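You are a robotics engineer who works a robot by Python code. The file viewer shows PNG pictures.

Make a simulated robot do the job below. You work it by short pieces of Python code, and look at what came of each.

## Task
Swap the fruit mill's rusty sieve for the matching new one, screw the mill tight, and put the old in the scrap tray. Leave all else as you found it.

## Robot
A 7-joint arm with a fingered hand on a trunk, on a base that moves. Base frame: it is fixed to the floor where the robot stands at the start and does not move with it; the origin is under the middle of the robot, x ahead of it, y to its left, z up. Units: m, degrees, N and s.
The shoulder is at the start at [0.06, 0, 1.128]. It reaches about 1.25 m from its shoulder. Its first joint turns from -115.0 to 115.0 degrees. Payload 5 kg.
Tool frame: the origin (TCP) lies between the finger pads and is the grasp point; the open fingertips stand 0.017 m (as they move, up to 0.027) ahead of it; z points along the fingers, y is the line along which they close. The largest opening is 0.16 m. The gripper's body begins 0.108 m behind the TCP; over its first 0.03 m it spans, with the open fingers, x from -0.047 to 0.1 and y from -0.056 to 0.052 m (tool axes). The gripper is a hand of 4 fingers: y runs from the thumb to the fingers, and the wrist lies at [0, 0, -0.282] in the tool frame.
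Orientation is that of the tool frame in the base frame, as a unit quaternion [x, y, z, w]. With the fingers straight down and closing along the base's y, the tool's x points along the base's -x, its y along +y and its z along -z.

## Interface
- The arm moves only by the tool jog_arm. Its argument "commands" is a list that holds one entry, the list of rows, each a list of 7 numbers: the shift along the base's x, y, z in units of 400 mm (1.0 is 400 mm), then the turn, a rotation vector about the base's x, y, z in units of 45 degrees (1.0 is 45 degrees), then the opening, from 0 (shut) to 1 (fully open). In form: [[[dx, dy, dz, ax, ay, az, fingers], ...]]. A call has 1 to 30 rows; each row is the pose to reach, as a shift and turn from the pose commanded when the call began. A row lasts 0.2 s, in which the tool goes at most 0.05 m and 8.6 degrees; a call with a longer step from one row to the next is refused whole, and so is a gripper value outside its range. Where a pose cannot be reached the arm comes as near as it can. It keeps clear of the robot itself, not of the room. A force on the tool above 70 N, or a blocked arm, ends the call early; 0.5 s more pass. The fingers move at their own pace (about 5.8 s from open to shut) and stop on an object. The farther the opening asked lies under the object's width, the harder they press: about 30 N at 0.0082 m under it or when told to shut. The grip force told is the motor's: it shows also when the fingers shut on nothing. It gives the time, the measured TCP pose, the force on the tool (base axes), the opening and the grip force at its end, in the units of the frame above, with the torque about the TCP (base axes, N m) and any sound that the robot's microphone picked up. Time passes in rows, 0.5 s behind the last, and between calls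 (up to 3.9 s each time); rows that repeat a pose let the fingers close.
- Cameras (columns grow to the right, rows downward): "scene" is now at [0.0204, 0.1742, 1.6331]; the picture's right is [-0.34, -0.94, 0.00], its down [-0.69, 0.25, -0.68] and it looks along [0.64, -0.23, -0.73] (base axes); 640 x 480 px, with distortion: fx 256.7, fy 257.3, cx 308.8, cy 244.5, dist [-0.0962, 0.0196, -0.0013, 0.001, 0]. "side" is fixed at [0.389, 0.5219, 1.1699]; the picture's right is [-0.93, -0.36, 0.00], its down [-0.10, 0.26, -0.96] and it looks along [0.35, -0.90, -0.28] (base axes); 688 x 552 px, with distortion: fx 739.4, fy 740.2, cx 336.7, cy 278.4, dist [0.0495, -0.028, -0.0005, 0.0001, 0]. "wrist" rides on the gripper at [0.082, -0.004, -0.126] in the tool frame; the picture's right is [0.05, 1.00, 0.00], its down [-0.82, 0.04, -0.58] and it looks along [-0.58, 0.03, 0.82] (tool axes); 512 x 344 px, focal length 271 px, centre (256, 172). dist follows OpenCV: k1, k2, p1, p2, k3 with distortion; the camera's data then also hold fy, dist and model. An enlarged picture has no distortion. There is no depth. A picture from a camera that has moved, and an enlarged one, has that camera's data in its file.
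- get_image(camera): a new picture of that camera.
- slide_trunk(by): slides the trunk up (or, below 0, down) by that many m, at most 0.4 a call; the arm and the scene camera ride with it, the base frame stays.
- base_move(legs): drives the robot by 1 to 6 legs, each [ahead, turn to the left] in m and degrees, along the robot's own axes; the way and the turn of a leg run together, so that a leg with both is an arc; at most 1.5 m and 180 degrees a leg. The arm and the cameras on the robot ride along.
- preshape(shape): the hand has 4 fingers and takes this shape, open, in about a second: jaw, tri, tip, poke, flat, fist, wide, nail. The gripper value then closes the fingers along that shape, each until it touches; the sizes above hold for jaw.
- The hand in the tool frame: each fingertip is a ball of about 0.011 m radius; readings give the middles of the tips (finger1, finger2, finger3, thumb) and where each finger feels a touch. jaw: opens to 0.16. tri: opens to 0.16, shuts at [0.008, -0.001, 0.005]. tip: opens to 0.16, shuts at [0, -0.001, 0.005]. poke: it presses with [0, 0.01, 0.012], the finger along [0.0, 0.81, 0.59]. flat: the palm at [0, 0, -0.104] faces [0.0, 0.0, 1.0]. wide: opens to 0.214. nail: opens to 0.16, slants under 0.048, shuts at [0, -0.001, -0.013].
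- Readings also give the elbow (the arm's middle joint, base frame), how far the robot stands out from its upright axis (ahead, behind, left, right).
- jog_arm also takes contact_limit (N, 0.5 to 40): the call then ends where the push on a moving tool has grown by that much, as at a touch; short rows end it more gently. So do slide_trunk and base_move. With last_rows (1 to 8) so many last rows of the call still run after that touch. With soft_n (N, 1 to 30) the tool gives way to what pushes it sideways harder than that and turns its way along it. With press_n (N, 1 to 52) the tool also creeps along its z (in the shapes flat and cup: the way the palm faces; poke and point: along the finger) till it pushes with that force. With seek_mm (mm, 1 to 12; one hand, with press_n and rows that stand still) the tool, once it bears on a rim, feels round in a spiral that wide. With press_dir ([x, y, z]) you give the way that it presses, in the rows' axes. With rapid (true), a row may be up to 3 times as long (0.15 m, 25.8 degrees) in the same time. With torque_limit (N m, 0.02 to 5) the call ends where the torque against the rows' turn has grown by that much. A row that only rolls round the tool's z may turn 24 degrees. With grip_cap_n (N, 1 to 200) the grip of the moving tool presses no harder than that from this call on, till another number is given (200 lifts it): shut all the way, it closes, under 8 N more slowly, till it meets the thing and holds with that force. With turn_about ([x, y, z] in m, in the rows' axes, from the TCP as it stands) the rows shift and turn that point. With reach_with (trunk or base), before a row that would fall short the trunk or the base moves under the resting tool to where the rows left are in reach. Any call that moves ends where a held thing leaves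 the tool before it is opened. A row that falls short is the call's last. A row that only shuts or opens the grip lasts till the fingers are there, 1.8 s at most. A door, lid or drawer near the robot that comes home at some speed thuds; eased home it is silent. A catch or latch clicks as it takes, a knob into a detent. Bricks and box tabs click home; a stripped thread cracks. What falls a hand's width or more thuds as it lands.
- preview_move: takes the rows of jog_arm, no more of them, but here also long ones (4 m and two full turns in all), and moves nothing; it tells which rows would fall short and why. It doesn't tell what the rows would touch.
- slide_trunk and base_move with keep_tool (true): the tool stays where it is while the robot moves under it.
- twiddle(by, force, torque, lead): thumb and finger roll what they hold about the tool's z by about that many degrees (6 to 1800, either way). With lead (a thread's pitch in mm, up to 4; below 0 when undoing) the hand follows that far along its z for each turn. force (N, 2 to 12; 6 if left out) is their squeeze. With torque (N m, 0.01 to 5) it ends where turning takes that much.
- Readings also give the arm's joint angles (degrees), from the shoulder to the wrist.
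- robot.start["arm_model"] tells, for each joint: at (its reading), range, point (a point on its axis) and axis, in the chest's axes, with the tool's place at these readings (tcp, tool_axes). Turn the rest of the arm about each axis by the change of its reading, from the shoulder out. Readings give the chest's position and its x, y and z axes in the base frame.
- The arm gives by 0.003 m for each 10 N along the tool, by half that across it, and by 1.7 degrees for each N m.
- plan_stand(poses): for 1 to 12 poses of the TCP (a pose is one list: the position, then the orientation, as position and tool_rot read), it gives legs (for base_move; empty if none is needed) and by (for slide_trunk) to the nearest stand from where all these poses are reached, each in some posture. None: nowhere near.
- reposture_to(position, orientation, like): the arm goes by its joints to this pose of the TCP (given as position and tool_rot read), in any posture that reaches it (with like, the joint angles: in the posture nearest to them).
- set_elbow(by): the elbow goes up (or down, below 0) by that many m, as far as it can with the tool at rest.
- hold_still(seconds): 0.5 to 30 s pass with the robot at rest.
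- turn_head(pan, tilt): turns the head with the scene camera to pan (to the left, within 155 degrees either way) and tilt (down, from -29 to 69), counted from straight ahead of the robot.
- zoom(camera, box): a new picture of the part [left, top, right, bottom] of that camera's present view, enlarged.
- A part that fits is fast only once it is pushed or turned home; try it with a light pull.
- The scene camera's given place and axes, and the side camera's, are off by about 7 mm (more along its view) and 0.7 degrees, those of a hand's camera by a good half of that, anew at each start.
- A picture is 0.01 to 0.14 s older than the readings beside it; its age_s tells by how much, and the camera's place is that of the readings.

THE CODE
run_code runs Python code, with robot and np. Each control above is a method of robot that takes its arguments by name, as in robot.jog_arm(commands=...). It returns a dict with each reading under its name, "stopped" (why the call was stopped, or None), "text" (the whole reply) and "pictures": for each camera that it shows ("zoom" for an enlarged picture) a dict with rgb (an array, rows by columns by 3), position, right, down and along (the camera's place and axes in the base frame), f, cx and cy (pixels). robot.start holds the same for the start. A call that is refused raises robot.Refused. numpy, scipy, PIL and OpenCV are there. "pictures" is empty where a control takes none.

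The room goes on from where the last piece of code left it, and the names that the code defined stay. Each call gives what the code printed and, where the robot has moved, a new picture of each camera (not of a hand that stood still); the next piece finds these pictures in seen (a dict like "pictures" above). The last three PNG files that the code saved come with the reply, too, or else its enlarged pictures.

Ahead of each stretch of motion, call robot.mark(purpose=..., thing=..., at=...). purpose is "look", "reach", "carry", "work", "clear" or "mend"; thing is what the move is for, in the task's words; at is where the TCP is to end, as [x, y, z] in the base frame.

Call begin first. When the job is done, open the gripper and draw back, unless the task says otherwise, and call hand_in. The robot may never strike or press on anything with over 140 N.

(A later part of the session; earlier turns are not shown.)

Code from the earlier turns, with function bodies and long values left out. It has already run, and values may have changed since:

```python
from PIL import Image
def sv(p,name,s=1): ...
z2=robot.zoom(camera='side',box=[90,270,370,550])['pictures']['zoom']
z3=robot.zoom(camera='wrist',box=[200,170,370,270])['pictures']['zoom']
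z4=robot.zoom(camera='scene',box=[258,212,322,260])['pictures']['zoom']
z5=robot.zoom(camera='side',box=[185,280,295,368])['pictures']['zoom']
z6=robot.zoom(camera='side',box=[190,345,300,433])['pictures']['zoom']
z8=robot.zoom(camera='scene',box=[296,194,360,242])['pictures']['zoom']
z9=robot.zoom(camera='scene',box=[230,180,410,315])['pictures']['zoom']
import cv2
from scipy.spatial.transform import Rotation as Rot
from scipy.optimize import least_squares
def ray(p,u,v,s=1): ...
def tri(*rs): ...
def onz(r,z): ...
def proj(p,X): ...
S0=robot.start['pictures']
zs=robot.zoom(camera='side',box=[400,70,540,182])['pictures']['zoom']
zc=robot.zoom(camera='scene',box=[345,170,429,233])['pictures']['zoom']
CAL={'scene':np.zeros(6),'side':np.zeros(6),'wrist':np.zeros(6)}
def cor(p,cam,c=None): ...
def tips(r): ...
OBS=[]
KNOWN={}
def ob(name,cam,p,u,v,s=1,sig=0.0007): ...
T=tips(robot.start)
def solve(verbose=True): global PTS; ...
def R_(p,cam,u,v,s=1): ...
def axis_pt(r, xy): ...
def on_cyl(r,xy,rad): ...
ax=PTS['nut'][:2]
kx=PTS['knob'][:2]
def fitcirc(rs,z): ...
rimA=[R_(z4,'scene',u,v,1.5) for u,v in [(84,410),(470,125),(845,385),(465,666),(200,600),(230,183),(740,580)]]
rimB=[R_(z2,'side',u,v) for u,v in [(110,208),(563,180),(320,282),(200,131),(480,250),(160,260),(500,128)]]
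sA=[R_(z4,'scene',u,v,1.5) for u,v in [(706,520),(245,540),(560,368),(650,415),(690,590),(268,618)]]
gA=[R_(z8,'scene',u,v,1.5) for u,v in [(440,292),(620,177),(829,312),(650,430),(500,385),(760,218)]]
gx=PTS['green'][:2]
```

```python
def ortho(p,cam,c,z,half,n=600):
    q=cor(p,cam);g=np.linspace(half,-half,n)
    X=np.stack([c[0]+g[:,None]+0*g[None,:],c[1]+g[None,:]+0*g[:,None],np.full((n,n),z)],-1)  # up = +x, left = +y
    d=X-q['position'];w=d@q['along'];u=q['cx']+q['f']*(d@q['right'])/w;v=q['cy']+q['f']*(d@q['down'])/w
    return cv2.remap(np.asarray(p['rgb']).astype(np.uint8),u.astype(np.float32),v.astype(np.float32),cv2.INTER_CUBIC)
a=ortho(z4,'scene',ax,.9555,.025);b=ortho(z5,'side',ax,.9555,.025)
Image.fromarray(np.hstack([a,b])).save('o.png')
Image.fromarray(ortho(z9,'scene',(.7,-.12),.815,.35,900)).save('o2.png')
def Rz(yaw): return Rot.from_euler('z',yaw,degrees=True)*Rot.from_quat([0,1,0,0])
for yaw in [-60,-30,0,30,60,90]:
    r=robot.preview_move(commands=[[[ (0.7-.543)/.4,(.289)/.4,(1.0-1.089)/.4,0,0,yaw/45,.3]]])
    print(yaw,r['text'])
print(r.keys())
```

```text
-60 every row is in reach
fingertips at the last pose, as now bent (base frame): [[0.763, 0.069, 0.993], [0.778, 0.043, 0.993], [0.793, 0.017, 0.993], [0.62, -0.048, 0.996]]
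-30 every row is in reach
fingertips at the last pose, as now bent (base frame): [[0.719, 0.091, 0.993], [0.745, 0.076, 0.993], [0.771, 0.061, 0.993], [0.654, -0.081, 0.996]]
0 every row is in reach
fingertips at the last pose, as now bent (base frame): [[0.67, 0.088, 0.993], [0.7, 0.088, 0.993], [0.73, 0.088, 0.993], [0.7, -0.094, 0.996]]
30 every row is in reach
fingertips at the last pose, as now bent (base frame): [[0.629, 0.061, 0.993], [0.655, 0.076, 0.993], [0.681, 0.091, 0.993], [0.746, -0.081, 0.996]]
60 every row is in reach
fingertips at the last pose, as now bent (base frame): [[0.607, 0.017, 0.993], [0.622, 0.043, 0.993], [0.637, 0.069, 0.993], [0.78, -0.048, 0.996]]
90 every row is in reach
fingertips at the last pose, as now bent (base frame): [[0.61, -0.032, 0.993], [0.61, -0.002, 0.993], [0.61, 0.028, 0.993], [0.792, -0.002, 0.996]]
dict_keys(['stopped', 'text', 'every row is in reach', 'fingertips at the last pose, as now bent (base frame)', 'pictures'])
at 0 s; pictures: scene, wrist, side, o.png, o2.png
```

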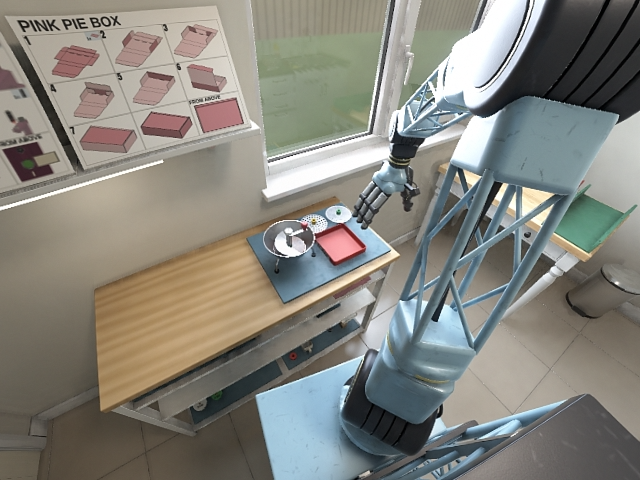

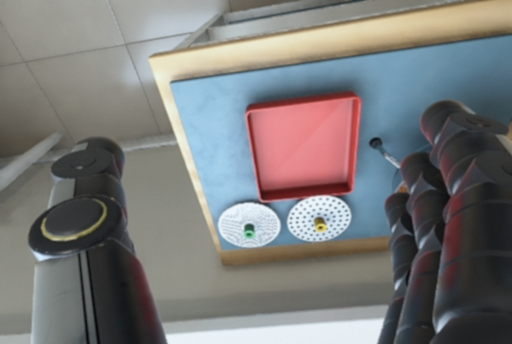

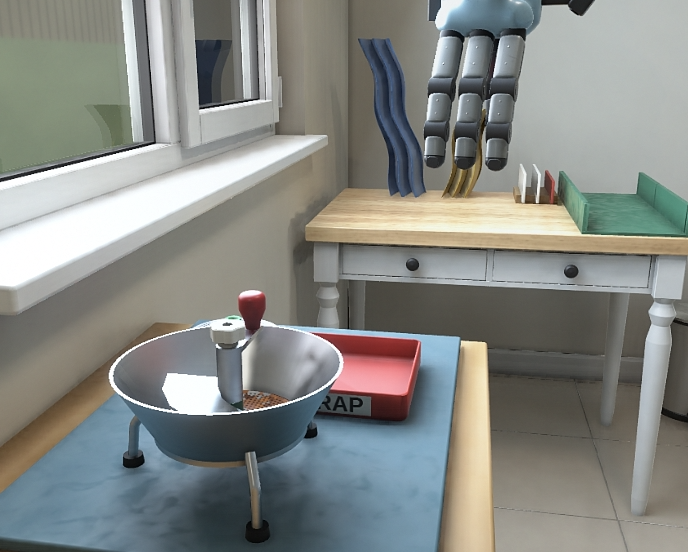

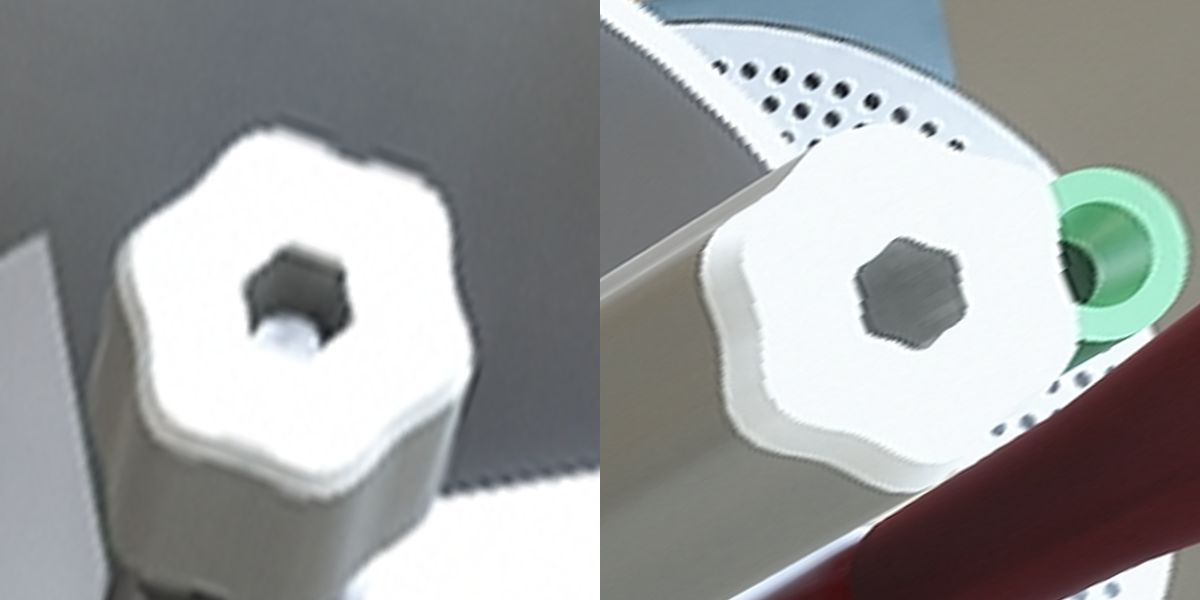

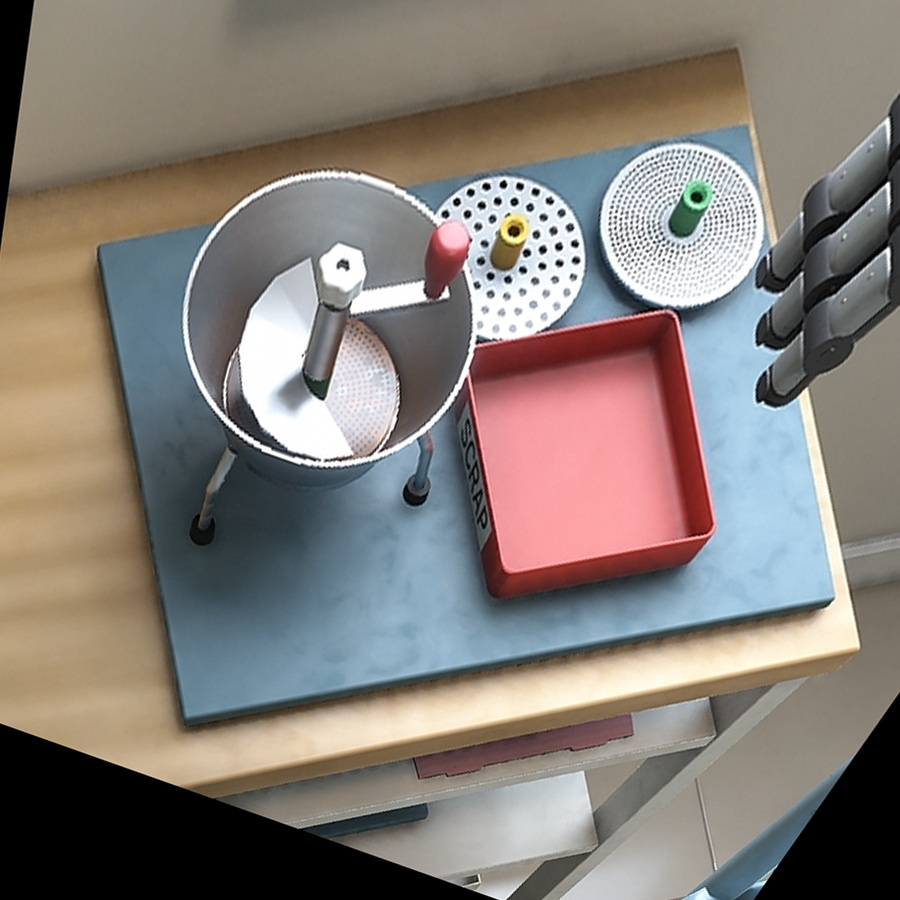

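```python
print('sill',tri(R_(z9,'scene',203,100,1.5),R_(S0['side'],'side',15,290)))
LAST=robot.start
def show(r,full=False):
    global LAST
    LAST=r
    if full: print(r['text']);return
    skip=('elbow','trunk','robot x','stands','chest','head','shape')
    print(' | '.join(l for l in r['text'].split('\n') if not l.startswith(skip)))
def yaw_of(r):
    e=(Rot.from_quat(r['tool_rot'])*Rot.from_quat([0,1,0,0]).inv()).as_euler('xyz',degrees=True);return e
def spline(pts,blend=.03,n=400):
    pts=[np.array(p,float) for p in pts];out=[pts[0]]
    for i in range(1,len(pts)-1):
        a,b,c=pts[i-1],pts[i],pts[i+1]
        bl=blend[i-1] if hasattr(blend,'__len__') else blend
        la,lc=np.linalg.norm(b-a),np.linalg.norm(c-b)
        p=b+(a-b)/la*min(bl,la*.5);q=b+(c-b)/lc*min(bl,lc*.5)
        out+=[(1-t)**2*p+2*t*(1-t)*b+t*t*q for t in np.linspace(0,1,20)]
    out.append(pts[-1]);out=np.array(out)
    s=np.r_[0,np.cumsum(np.linalg.norm(np.diff(out,axis=0),axis=1))]
    return out,s
GRIP=1.0
def rows_to(wps,rot=None,w=None,n=None,v=.03,blend=.03,rs=(0,1),rel=False):
    p0=np.array(LAST['position'])
    P,s=spline([np.zeros(3)]+[np.array(p)-(0 if rel else p0) for p in wps],blend)
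    rv=np.zeros(3) if rot is None else (rot*Rot.from_quat(LAST['tool_rot']).inv()).as_rotvec(degrees=True)
    if n is None: n=int(min(30,max(3,np.ceil(1.5*s[-1]/v),np.ceil(1.5*np.linalg.norm(rv)/7/(rs[1]-rs[0])))))
    g=GRIP if w is None else w/.16
    rows=[]
    for i in range(1,n+1):
        t=i/n;u=t*t*(3-2*t)
        p=[np.interp(u*s[-1],s,P[:,k]) for k in range(3)]
        k=np.clip((u-rs[0])/(rs[1]-rs[0]),0,1)
        rows.append([float(x) for x in [*(np.array(p)/.4),*(rv*k/45),g]])
    return rows
def jog(rows,**kw):
    global GRIP
    r=robot.jog_arm(commands=[rows],**kw);GRIP=rows[-1][6];show(r);return r
def go(wps,rot=None,w=None,n=None,v=.03,blend=.03,rs=(0,1),rel=False,**kw):
    return jog(rows_to(wps,rot,w,n,v,blend,rs,rel),**kw)
tgt=[.7003,-.002,.99]
robot.mark(purpose='reach',thing="fruit mill's nut",at=[.7003,-.002,.955])
show(robot.preshape(shape='tip'),True)
r=go([[.7003,-.002,1.04],tgt],rot=Rz(-50),w=.048,n=21,blend=.06)
print(yaw_of(r),r['chest position'])
```

```text
sill (array([0.8997, 0.0294, 0.9729]), [0.0002, 0.0002])
t: 0.9
position: [0.543, -0.2909, 1.089]
tool_rot: [-0.001, 1.0, 0.001, 0.0]
contact_force: [-0.3, -0.9, -0.2]
torque: [0.03, 0.01, -0.01]
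grip_width: 0.1601
grasp_force: 0.0
shape: tip
fingertips: [[0.0301, 0.1241, -0.0138], [-0.0008, 0.0899, 0.0074], [-0.0296, 0.1241, -0.014], [0.0005, -0.0931, 0.004]]
joint angles: [48.3, 14.8, 20.1, 111.3, -6.1, 55.0, -115.3]
elbow: [0.1815, -0.111, 1.5995]
trunk travel left (down, up): [-0.483, 0.507]
robot x, y, heading: [0.0033, 0.0036, 0.1]
stands out: [0.609, 0.31, 0.35, 0.399]
chest position: [-0.0007, -0.0006, 1.1279]
chest axes: [[1.0, 0.0, -0.0001], [0.0, 1.0, 0.0], [0.0001, 0.0, 1.0]]
head pan, tilt: [-19.8, 46.9]
t: 5.5 | position: [0.7012, -0.0027, 0.9892] | tool_rot: [0.423, 0.906, -0.002, -0.002] | contact_force: [-0.2, 0.1, -0.5] | torque: [-0.02, -0.01, -0.01] | grip_width: 0.0479 | grasp_force: 0.0 | fingertips: [[0.0302, 0.1229, -0.0126], [0.0002, 0.0342, 0.0054], [-0.0306, 0.1232, -0.0129], [0.0002, -0.0378, 0.0042]] | joint angles: [11.8, 28.6, 14.9, 104.1, -9.4, 48.8, -32.3] | joints allow a turn about the tool's z of: [260.0, -180.0]
[ -0.3047   0.1107 -50.0549] [-0.0006, -0.0003, 1.1279]
at 5 s; pictures: scene, wrist, side
```

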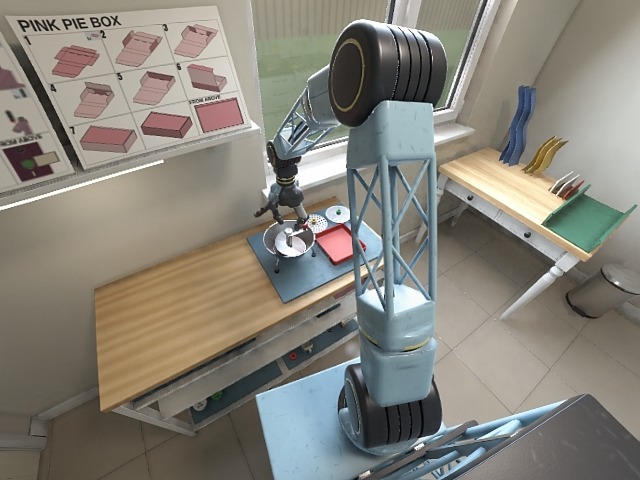

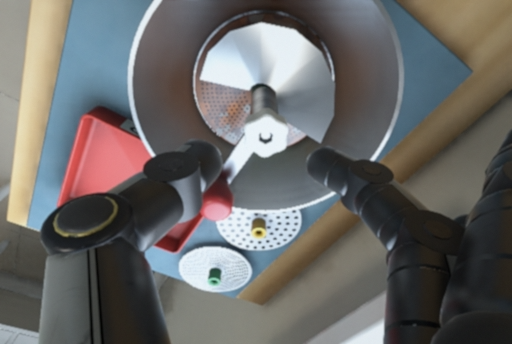

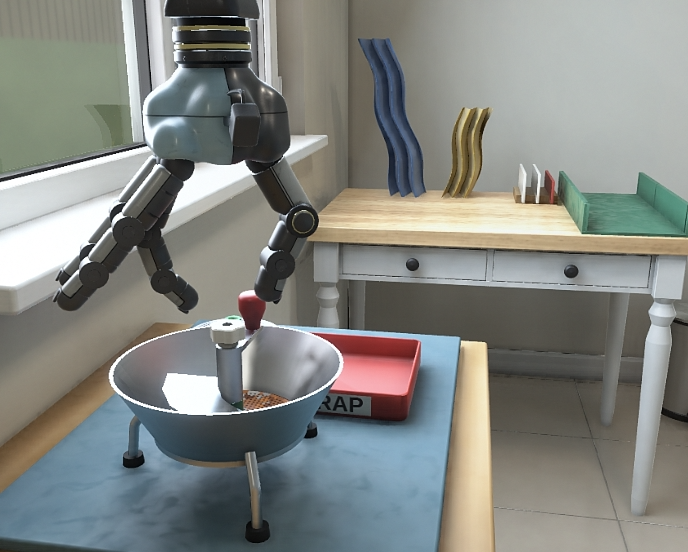

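```python
def Z(cam,box,name=None,s=1.5):
    p=robot.zoom(camera=cam,box=box)['pictures']['zoom']
    if name: sv(p,name,s)
    return p
r1=LAST
a1=Z('side',[150,250,300,370],'z0.png');b1=Z('scene',[260,200,320,245],'z1.png');c1=Z('wrist',[175,90,355,211],'z2.png',2)
w1=seen['wrist']
T=tips(r1)
for p,c,s in [(a1,'side',1.5),(b1,'scene',1.5),(c1,'wrist',2)]:
    print(c,[(proj(cor(p,c),X)+.5)*s-.5 for X in [T[1],T[3],PTS['nut']]])
```

```text
side [array([239.9794, 320.3444]), array([815.657 , 255.8059]), array([529.7165, 507.9621])]
scene [array([334.057 , 347.5816]), array([593.9122, 451.0245]), array([459.7358, 487.3653])]
wrist [array([853.7982, 434.6189]), array([132.2447, 412.5067]), array([508.3929, 279.8791])]
at 5 s; pictures: z0.png, z1.png, z2.png
```

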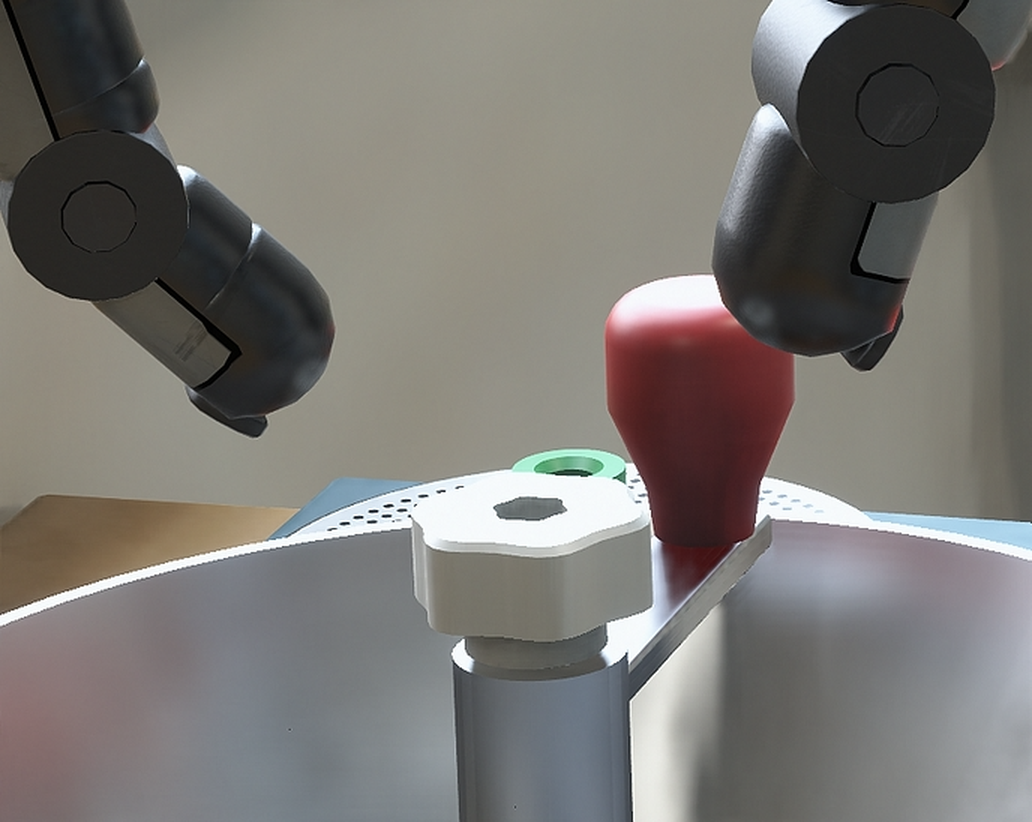

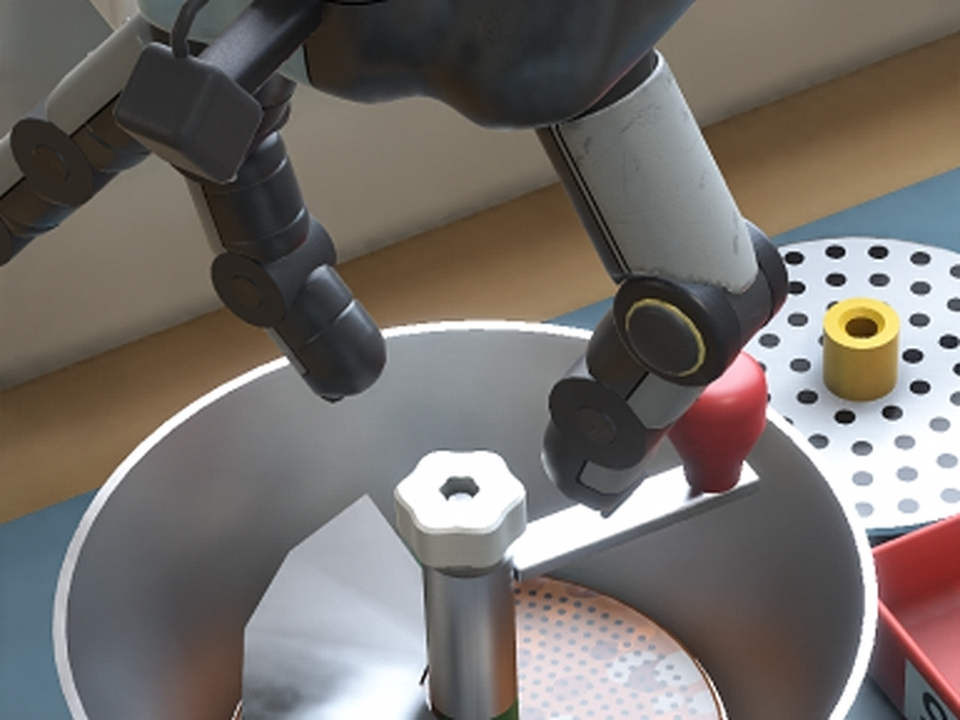

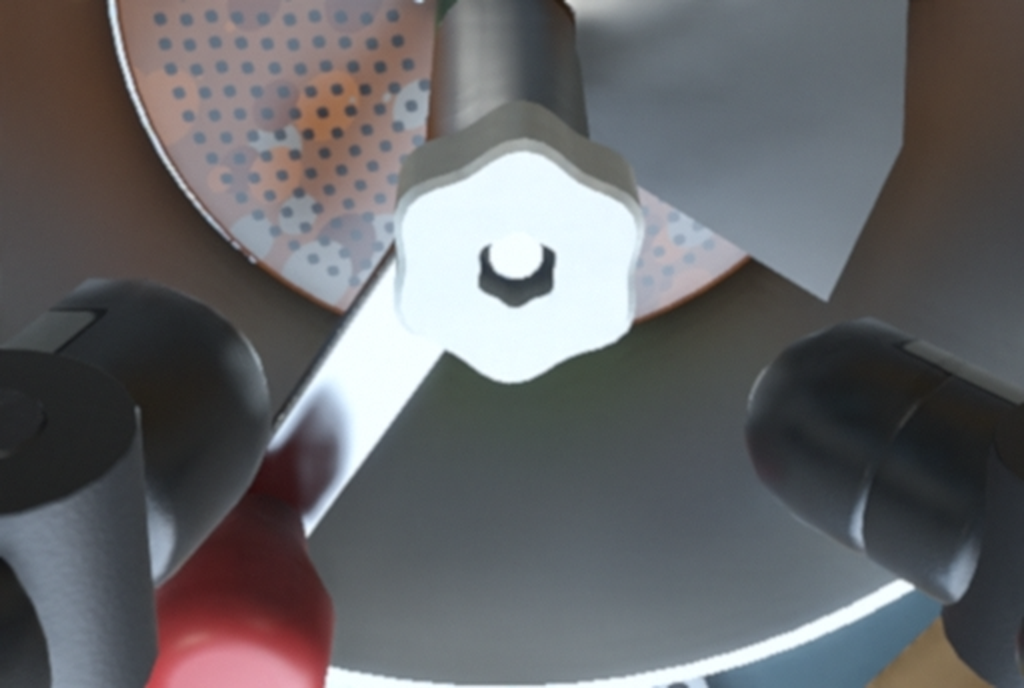

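```python
KNOWN['f2_1']=T[1];KNOWN['th_1']=T[3]
ob('f2_1','side',a1,245,328,1.5,.0007);ob('th_1','side',a1,810,258,1.5,.0007)
ob('f2_1','scene',b1,339,352,1.5,.0007);ob('th_1','scene',b1,594,453,1.5,.0007)
ob('f2_1','wrist',c1,851,425,2,.001);ob('th_1','wrist',c1,143,400,2,.001);ob('nut','wrist',c1,517,269,2,.0005)
ob('yellow','wrist',w1,259,232,1,.0015);ob('green','wrist',w1,214,280,1,.002)
solve()
d1=Z('wrist',[170,195,320,296],'z0.png',2);e1=Z('wrist',[165,0,365,134],'z1.png',2)
```

```text
scene [-0.052   0.2533 -0.3339] [0.0074 0.0036 0.0028]
side [-0.0772 -0.411  -0.0363] [-0.0005 -0.001  -0.    ]
wrist [ 0.0609 -0.2046  0.0997] [-0.0049 -0.0031  0.0005]
foot1 [0.6361 0.0738 0.8226] [0.002  0.0018 0.0025]
foot2 [ 0.6663 -0.093   0.8218] [0.0015 0.0011 0.0018]
green [ 0.8646 -0.2939  0.8468] [0.0014 0.0013 0.0016]
knob [ 0.7123 -0.0693  0.9642] [0.002  0.0019 0.0018]
matFR [ 0.9567 -0.3534  0.8133] [0.0023 0.0018 0.0023]
matNR [ 0.5849 -0.4191  0.8146] [0.0015 0.002  0.0023]
nut [ 0.7    -0.0008  0.957 ] [0.0008 0.0007 0.001 ]
tabNR [ 0.5551 -0.4498  0.8007] [0.0018 0.0026 0.0029]
yellow [ 0.8393 -0.1569  0.8469] [0.0014 0.0011 0.0017]
[('f3_0', 'side', 0.1), ('f2_0', 'side', 0.4), ('f1_0', 'side', 0.5), ('f3_0', 'scene', 0.8), ('f2_0', 'scene', 1.2), ('f1_0', 'scene', 1.2), ('th_0', 'scene', 0.6), ('f3_0', 'wrist', 0.9), ('f2_0', 'wrist', 1.2), ('f1_0', 'wrist', 2.6), ('th_0', 'wrist', 1.6), ('nut', 'scene', 0.3), ('nut', 'side', 0.1), ('knob', 'scene', 0.1), ('knob', 'side', 0.1), ('green', 'scene', 0.3), ('green', 'side', 0.2), ('green', 'wrist', 0.3), ('yellow', 'scene', 0.2), ('yellow', 'wrist', 0.1), ('matNR', 'scene', 0.2), ('matNR', 'side', 0.2), ('matNR', 'wrist', 0.2), ('matFR', 'scene', 0.5), ('matFR', 'side', 0.3), ('matFR', 'wrist', 0.8), ('tabNR', 'scene',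 0.4), ('tabNR', 'side', 0.2), ('tabNR', 'wrist', 0.6), ('foot1', 'scene', 0.1), ('foot1', 'side', 0.1), ('foot2', 'scene', 0.6), ('foot2', 'wrist', 0.8), ('foot2', 'side', 1.4), ('f2_1', 'side', 0.5), ('th_1', 'side', 0.8), ('f2_1', 'scene', 0.5), ('th_1', 'scene', 0.7), ('f2_1', 'wrist', 0.6), ('th_1', 'wrist', 0.7), ('nut', 'wrist', 0.1), ('yellow', 'wrist', 0.8), ('green', 'wrist', 1.2)]
at 5 s; pictures: z0.png, z1.png
```

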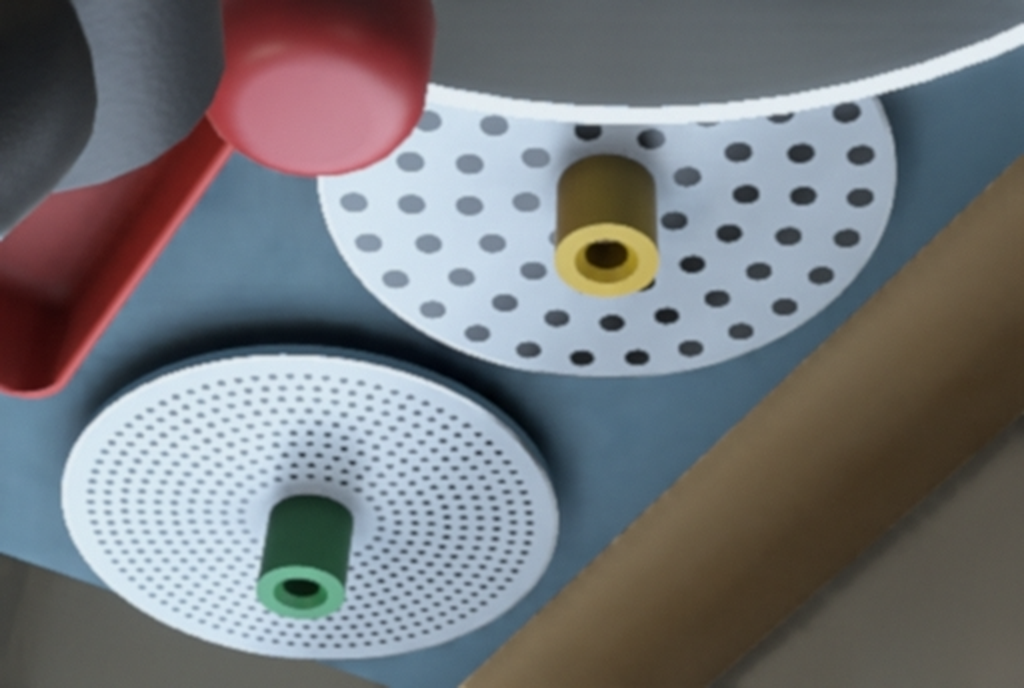

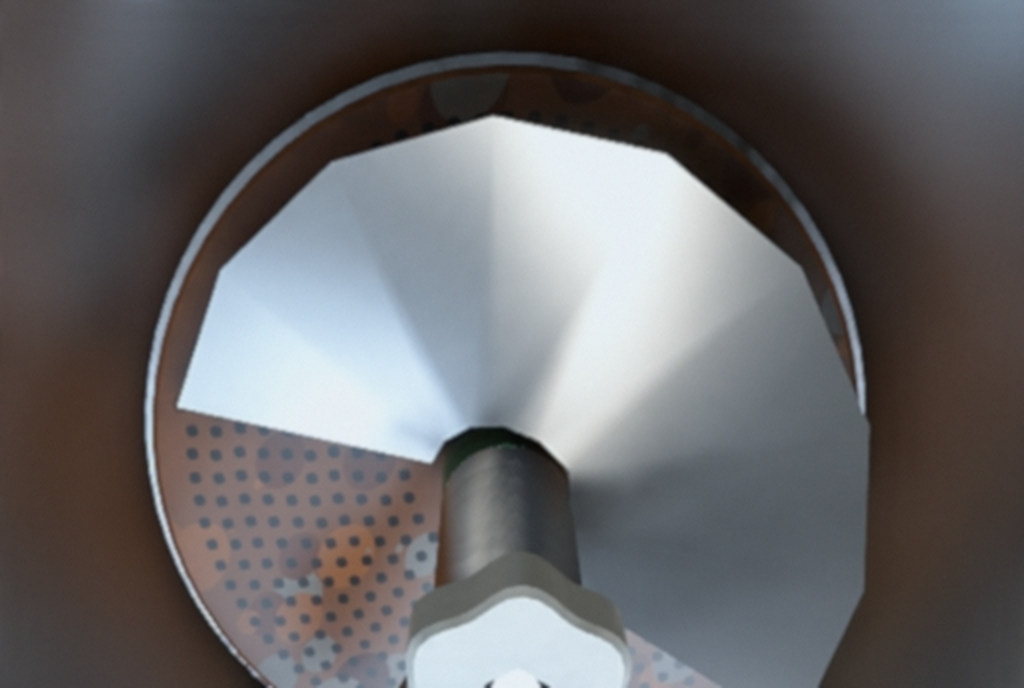

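```python
OBS[:]=OBS[:-2]
ob('yellow','wrist',d1,606,259,2,.0007);ob('green','wrist',d1,301,592,2,.001)
solve(False);print(PTS['nut'],PTS['green'])
AX=PTS['nut'][:2].copy()
robot.mark(purpose='reach',thing="fruit mill's nut",at=[.7004,-.0005,.956])
go([[AX[0]+.0004,AX[1]+.0003,.956]],rot=Rz(-50),w=.036,n=5)
Z('side',[170,280,290,376],'z0.png')
robot.mark(purpose='work',thing="fruit mill's nut",at=[.7004,-.0005,.957])
show(robot.twiddle(by=-180,force=8,torque=.6,lead=-1.5),True)
a2=Z('side',[170,280,290,376],'z1.png');c2=Z('wrist',[175,110,355,231],'z2.png',2)
```

```text
[ 0.6999 -0.0008  0.957 ] [ 0.8645 -0.2946  0.8472]
t: 6.7 | position: [0.7011, -0.0004, 0.9551] | tool_rot: [0.423, 0.906, -0.001, 0.002] | contact_force: [0.0, 0.4, 0.3] | torque: [0.02, -0.04, -0.01] | grip_width: 0.0361 | grasp_force: 0.1 | fingertips: [[0.0303, 0.1243, -0.0138], [-0.0005, 0.0275, 0.0061], [-0.0299, 0.124, -0.0132], [0.0, -0.0303, 0.0044]] | joint angles: [10.9, 30.8, 14.1, 105.7, -10.5, 44.6, -31.2] | joints allow a turn about the tool's z of: [260.0, -180.0]
t: 26.5
position: [0.7006, -0.0007, 0.9554]
tool_rot: [0.419, 0.908, 0.002, 0.002]
contact_force: [0.6, -0.4, 0.7]
mean force: [-0.2, 0.02, 0.13]
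torque: [0.01, -0.02, 0.02]
grip_width: 0.0381
grasp_force: 0.0
shape: tip
fingertips: [[0.03, 0.1212, -0.0117], [0.0006, 0.0299, 0.0062], [-0.0299, 0.124, -0.0132], [0.001, -0.0323, 0.004]]
joint angles: [11.4, 30.7, 14.5, 106.0, -10.5, 44.4, -31.7]
elbow: [0.3488, -0.0469, 1.537]
trunk travel left (down, up): [-0.482, 0.508]
robot x, y, heading: [0.0033, 0.0036, 0.1]
stands out: [0.832, 0.31, 0.35, 0.35]
chest position: [-0.0007, -0.0004, 1.1276]
chest axes: [[1.0, 0.0, -0.0001], [0.0, 1.0, -0.0001], [0.0001, 0.0001, 1.0]]
head pan, tilt: [-19.8, 46.9]
fingers rolled: -180.0
strokes: 3
at 27 s; pictures: scene, wrist, side, z0.png, z1.png, z2.png
```

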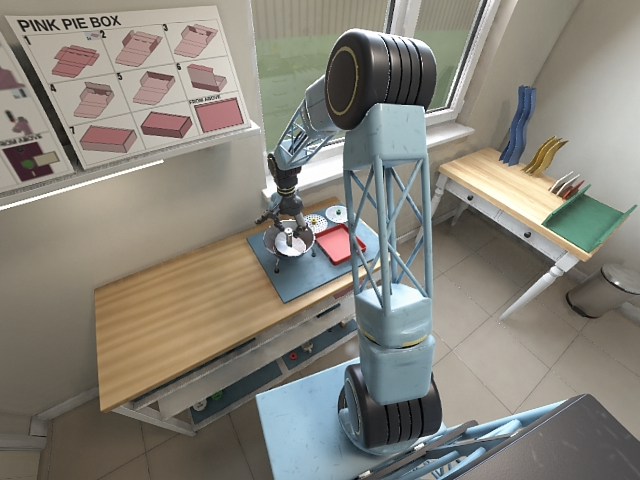

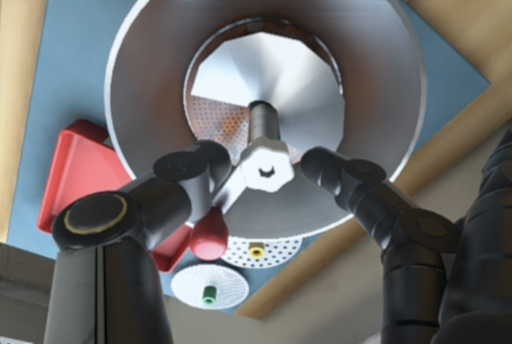

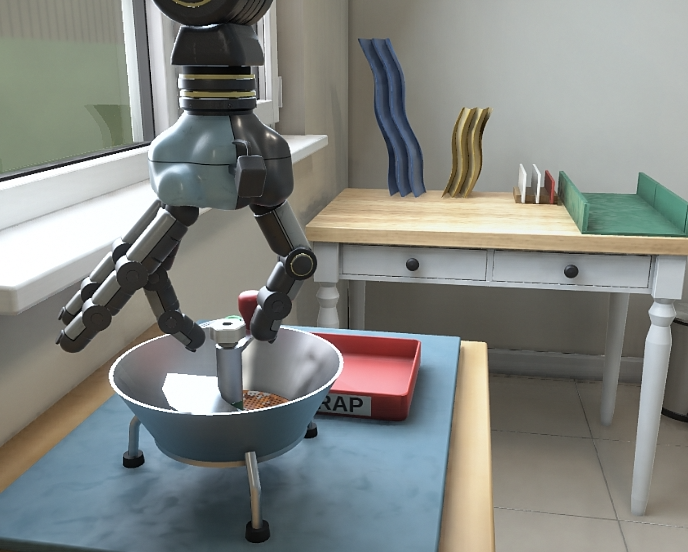

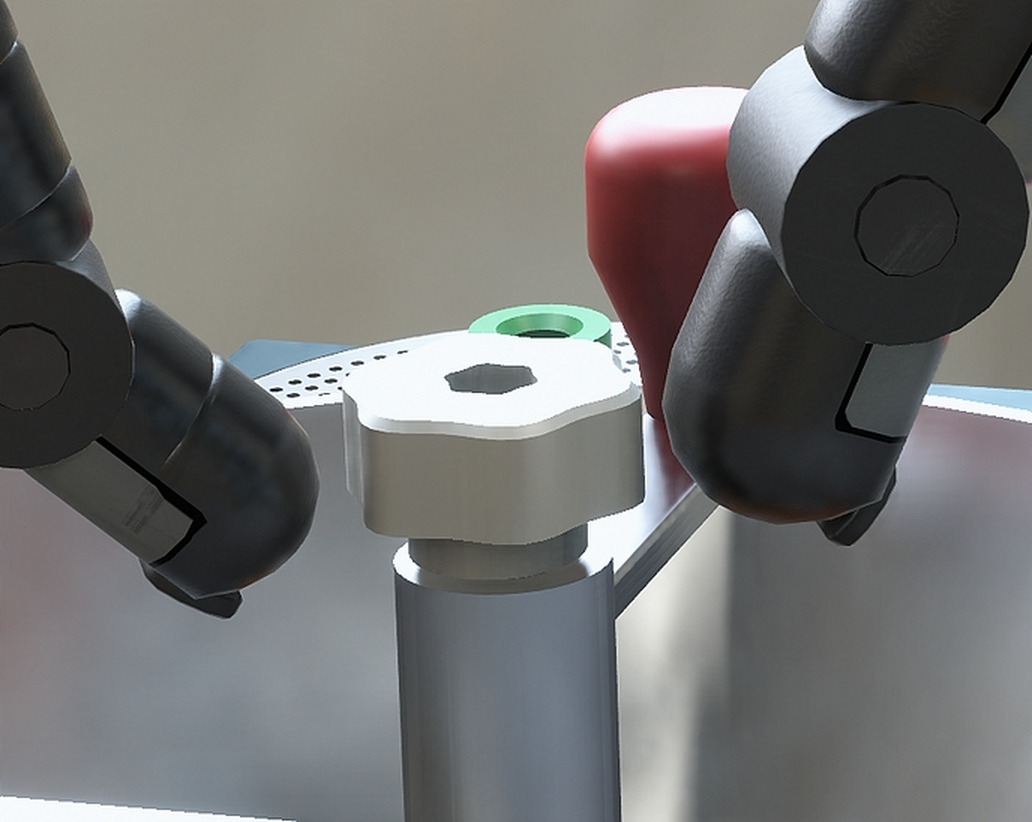

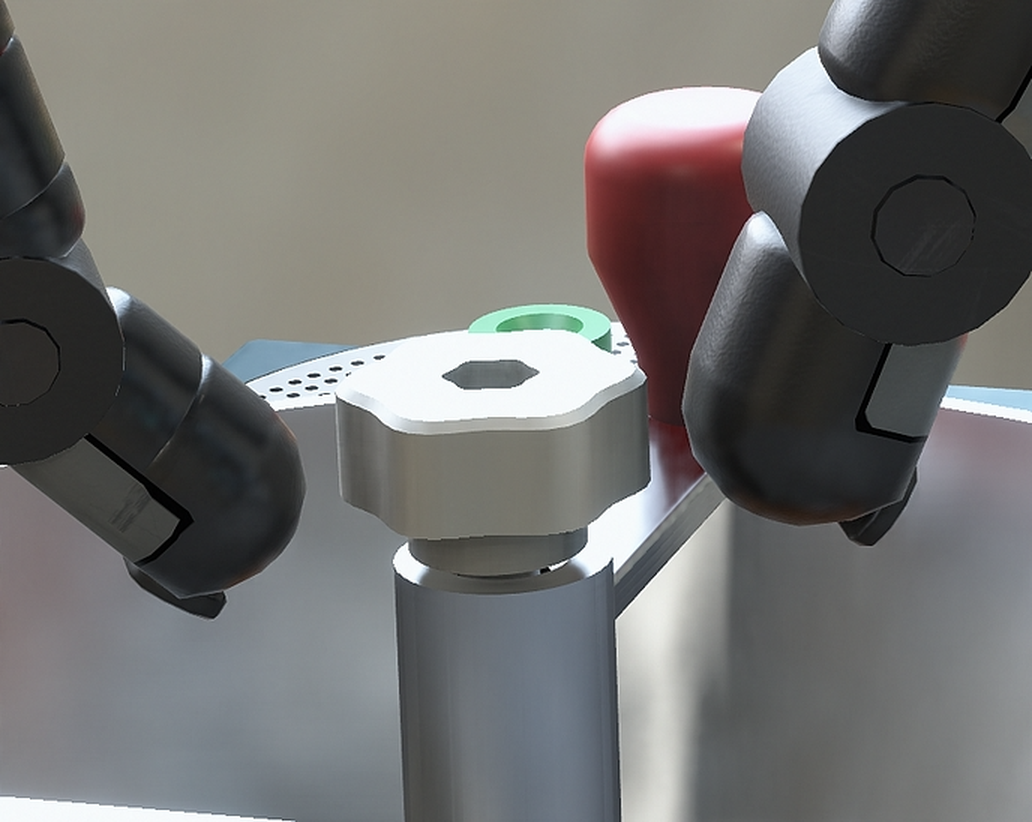

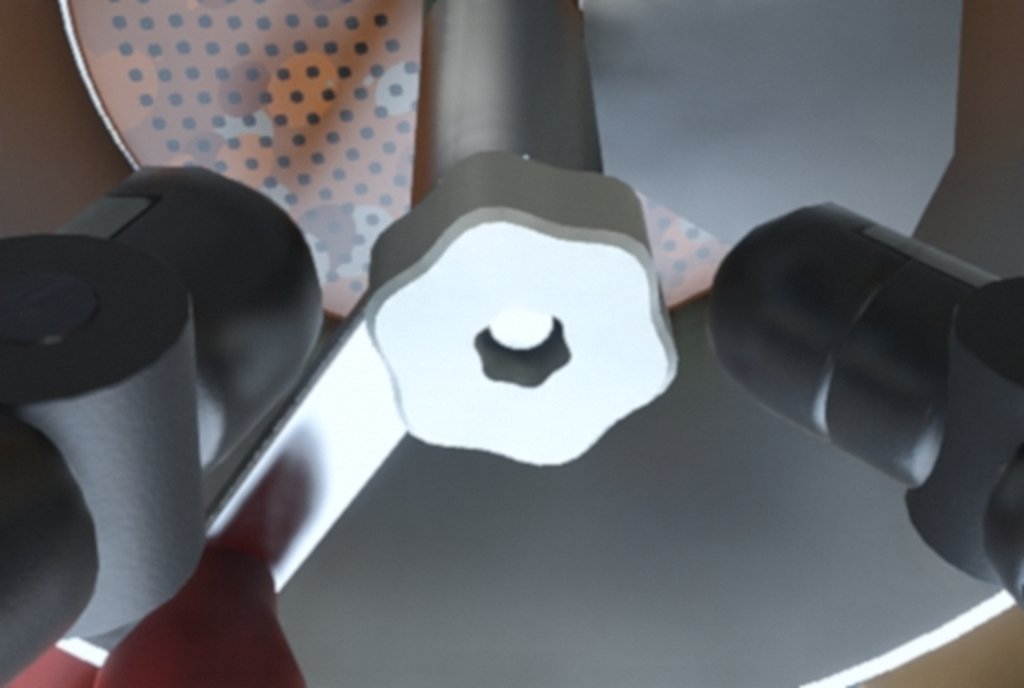

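```python
robot.mark(purpose='work',thing="fruit mill's nut",at=[.7004,-.0005,.959])
show(robot.twiddle(by=-720,force=6,lead=-1.25))
a3=Z('side',[170,280,290,376],'z1.png');c3=Z('wrist',[175,110,355,231],'z2.png',2)
```

```text
t: 82.5 | position: [0.6994, -0.0007, 0.9582] | tool_rot: [0.416, 0.909, 0.006, 0.003] | contact_force: [-0.1, 0.1, 0.6] | mean force: [-0.14, 0.09, -0.31] | torque: [-0.01, 0.02, 0.0] | grip_width: 0.0335 | grasp_force: 0.1 | fingertips: [[0.03, 0.1226, -0.0116], [-0.0001, 0.0262, 0.0065], [-0.03, 0.1224, -0.0124], [-0.0005, -0.0295, 0.0032]] | joint angles: [11.5, 30.3, 14.5, 106.3, -9.9, 44.0, -32.7] | fingers rolled: -720.0 | strokes: 6
at 82 s; pictures: scene, wrist, side, z1.png, z2.png
```

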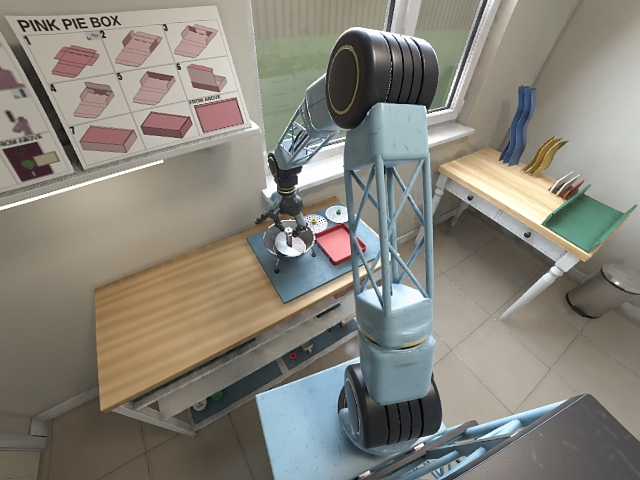

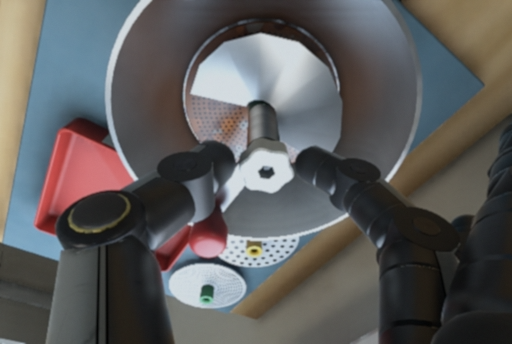

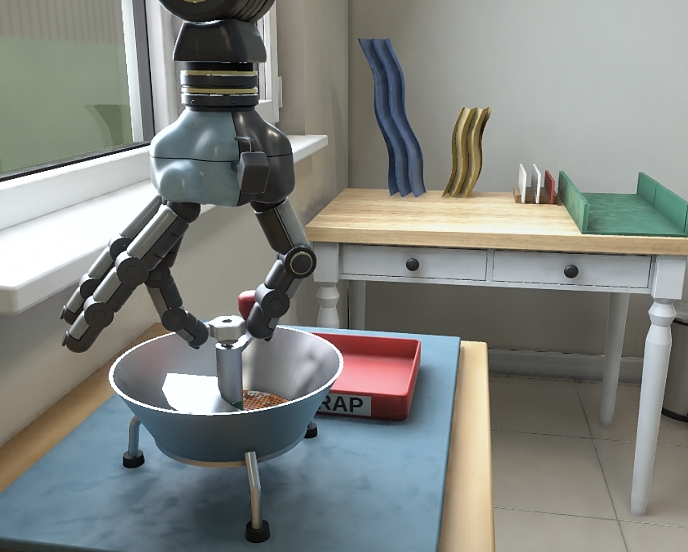

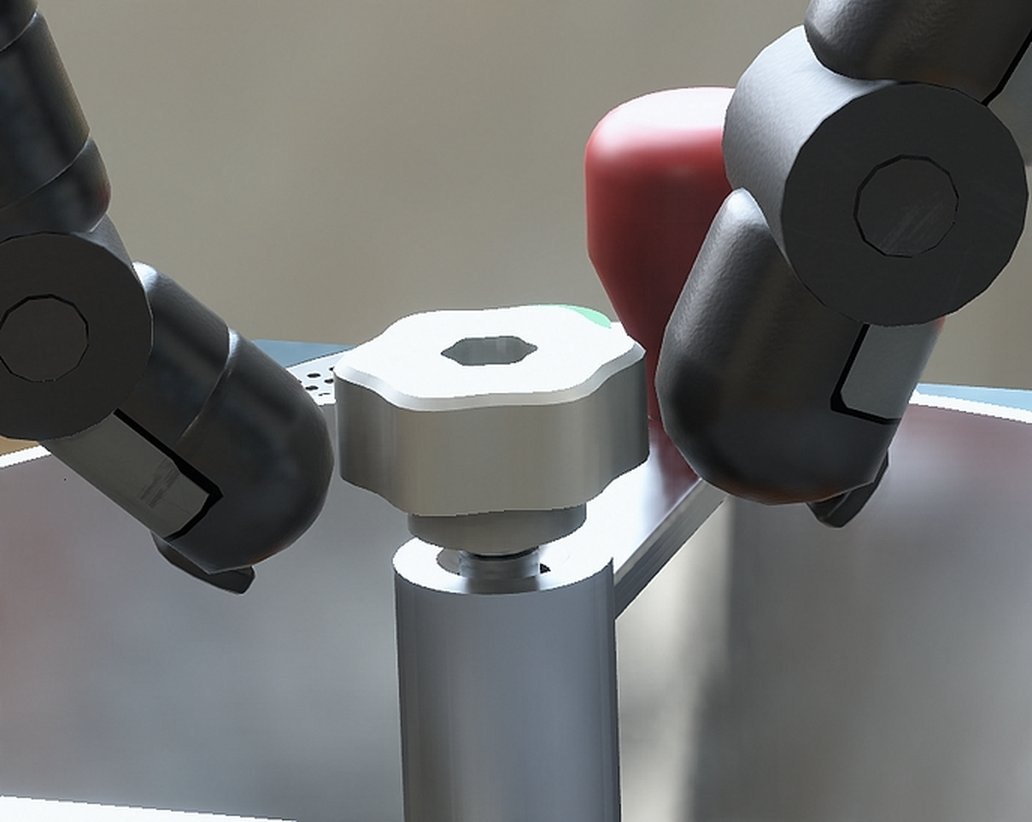

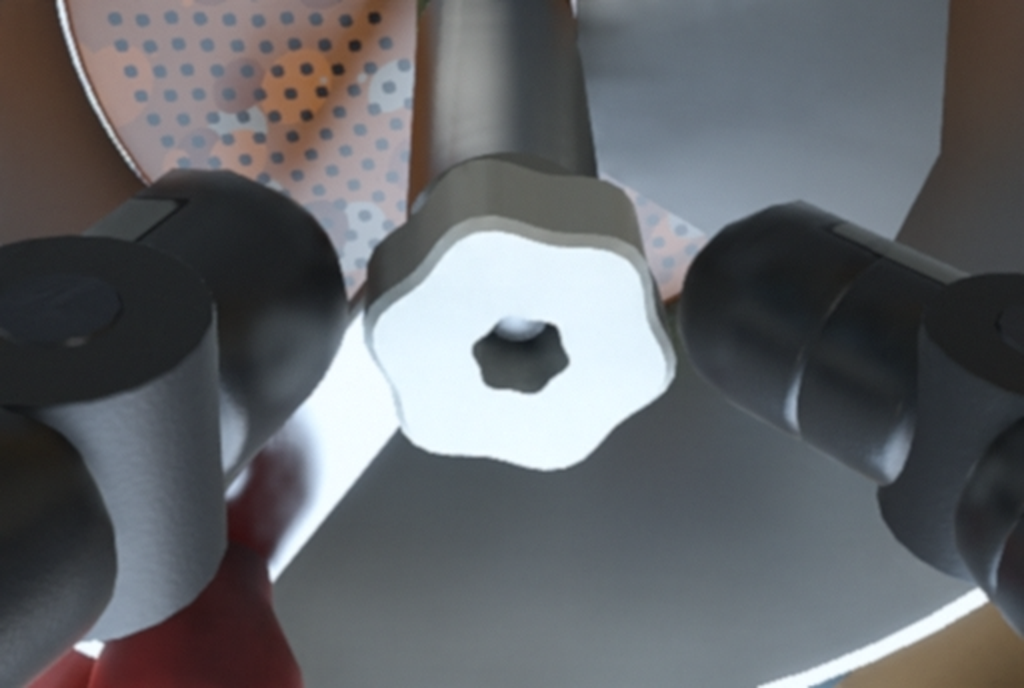

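```python
robot.mark(purpose='work',thing="fruit mill's nut",at=[.7,-.0007,.964])
show(robot.twiddle(by=-1800,force=6,lead=-1.25))
a3=Z('side',[170,270,290,366],'z1.png');c3=Z('wrist',[175,110,355,231],'z2.png',2)
```

```text
t: 126.6 | position: [0.6998, -0.001, 0.9669] | tool_rot: [0.827, -0.562, 0.0, -0.003] | contact_force: [-0.5, 0.7, 0.3] | torque: [-0.01, -0.01, 0.04] | grip_width: 0.0239 | grasp_force: 5.6 | fingertips: [[0.0297, 0.0986, 0.0045], [-0.0003, 0.0217, 0.0058], [-0.0298, 0.0991, 0.0036], [-0.0003, -0.0235, 0.0038]] | touch: [-, [0.0006, 0.0144, 0.0056], -, [-0.0011, -0.0136, 0.0035]] | joint angles: [40.8, 42.6, 56.6, 105.5, -42.6, 55.8, -167.3] | fingers rolled: -700.0 | strokes: 5 | stopped: it has come off its thread and is still held
at 127 s; pictures: scene, wrist, side, z1.png, z2.png
```

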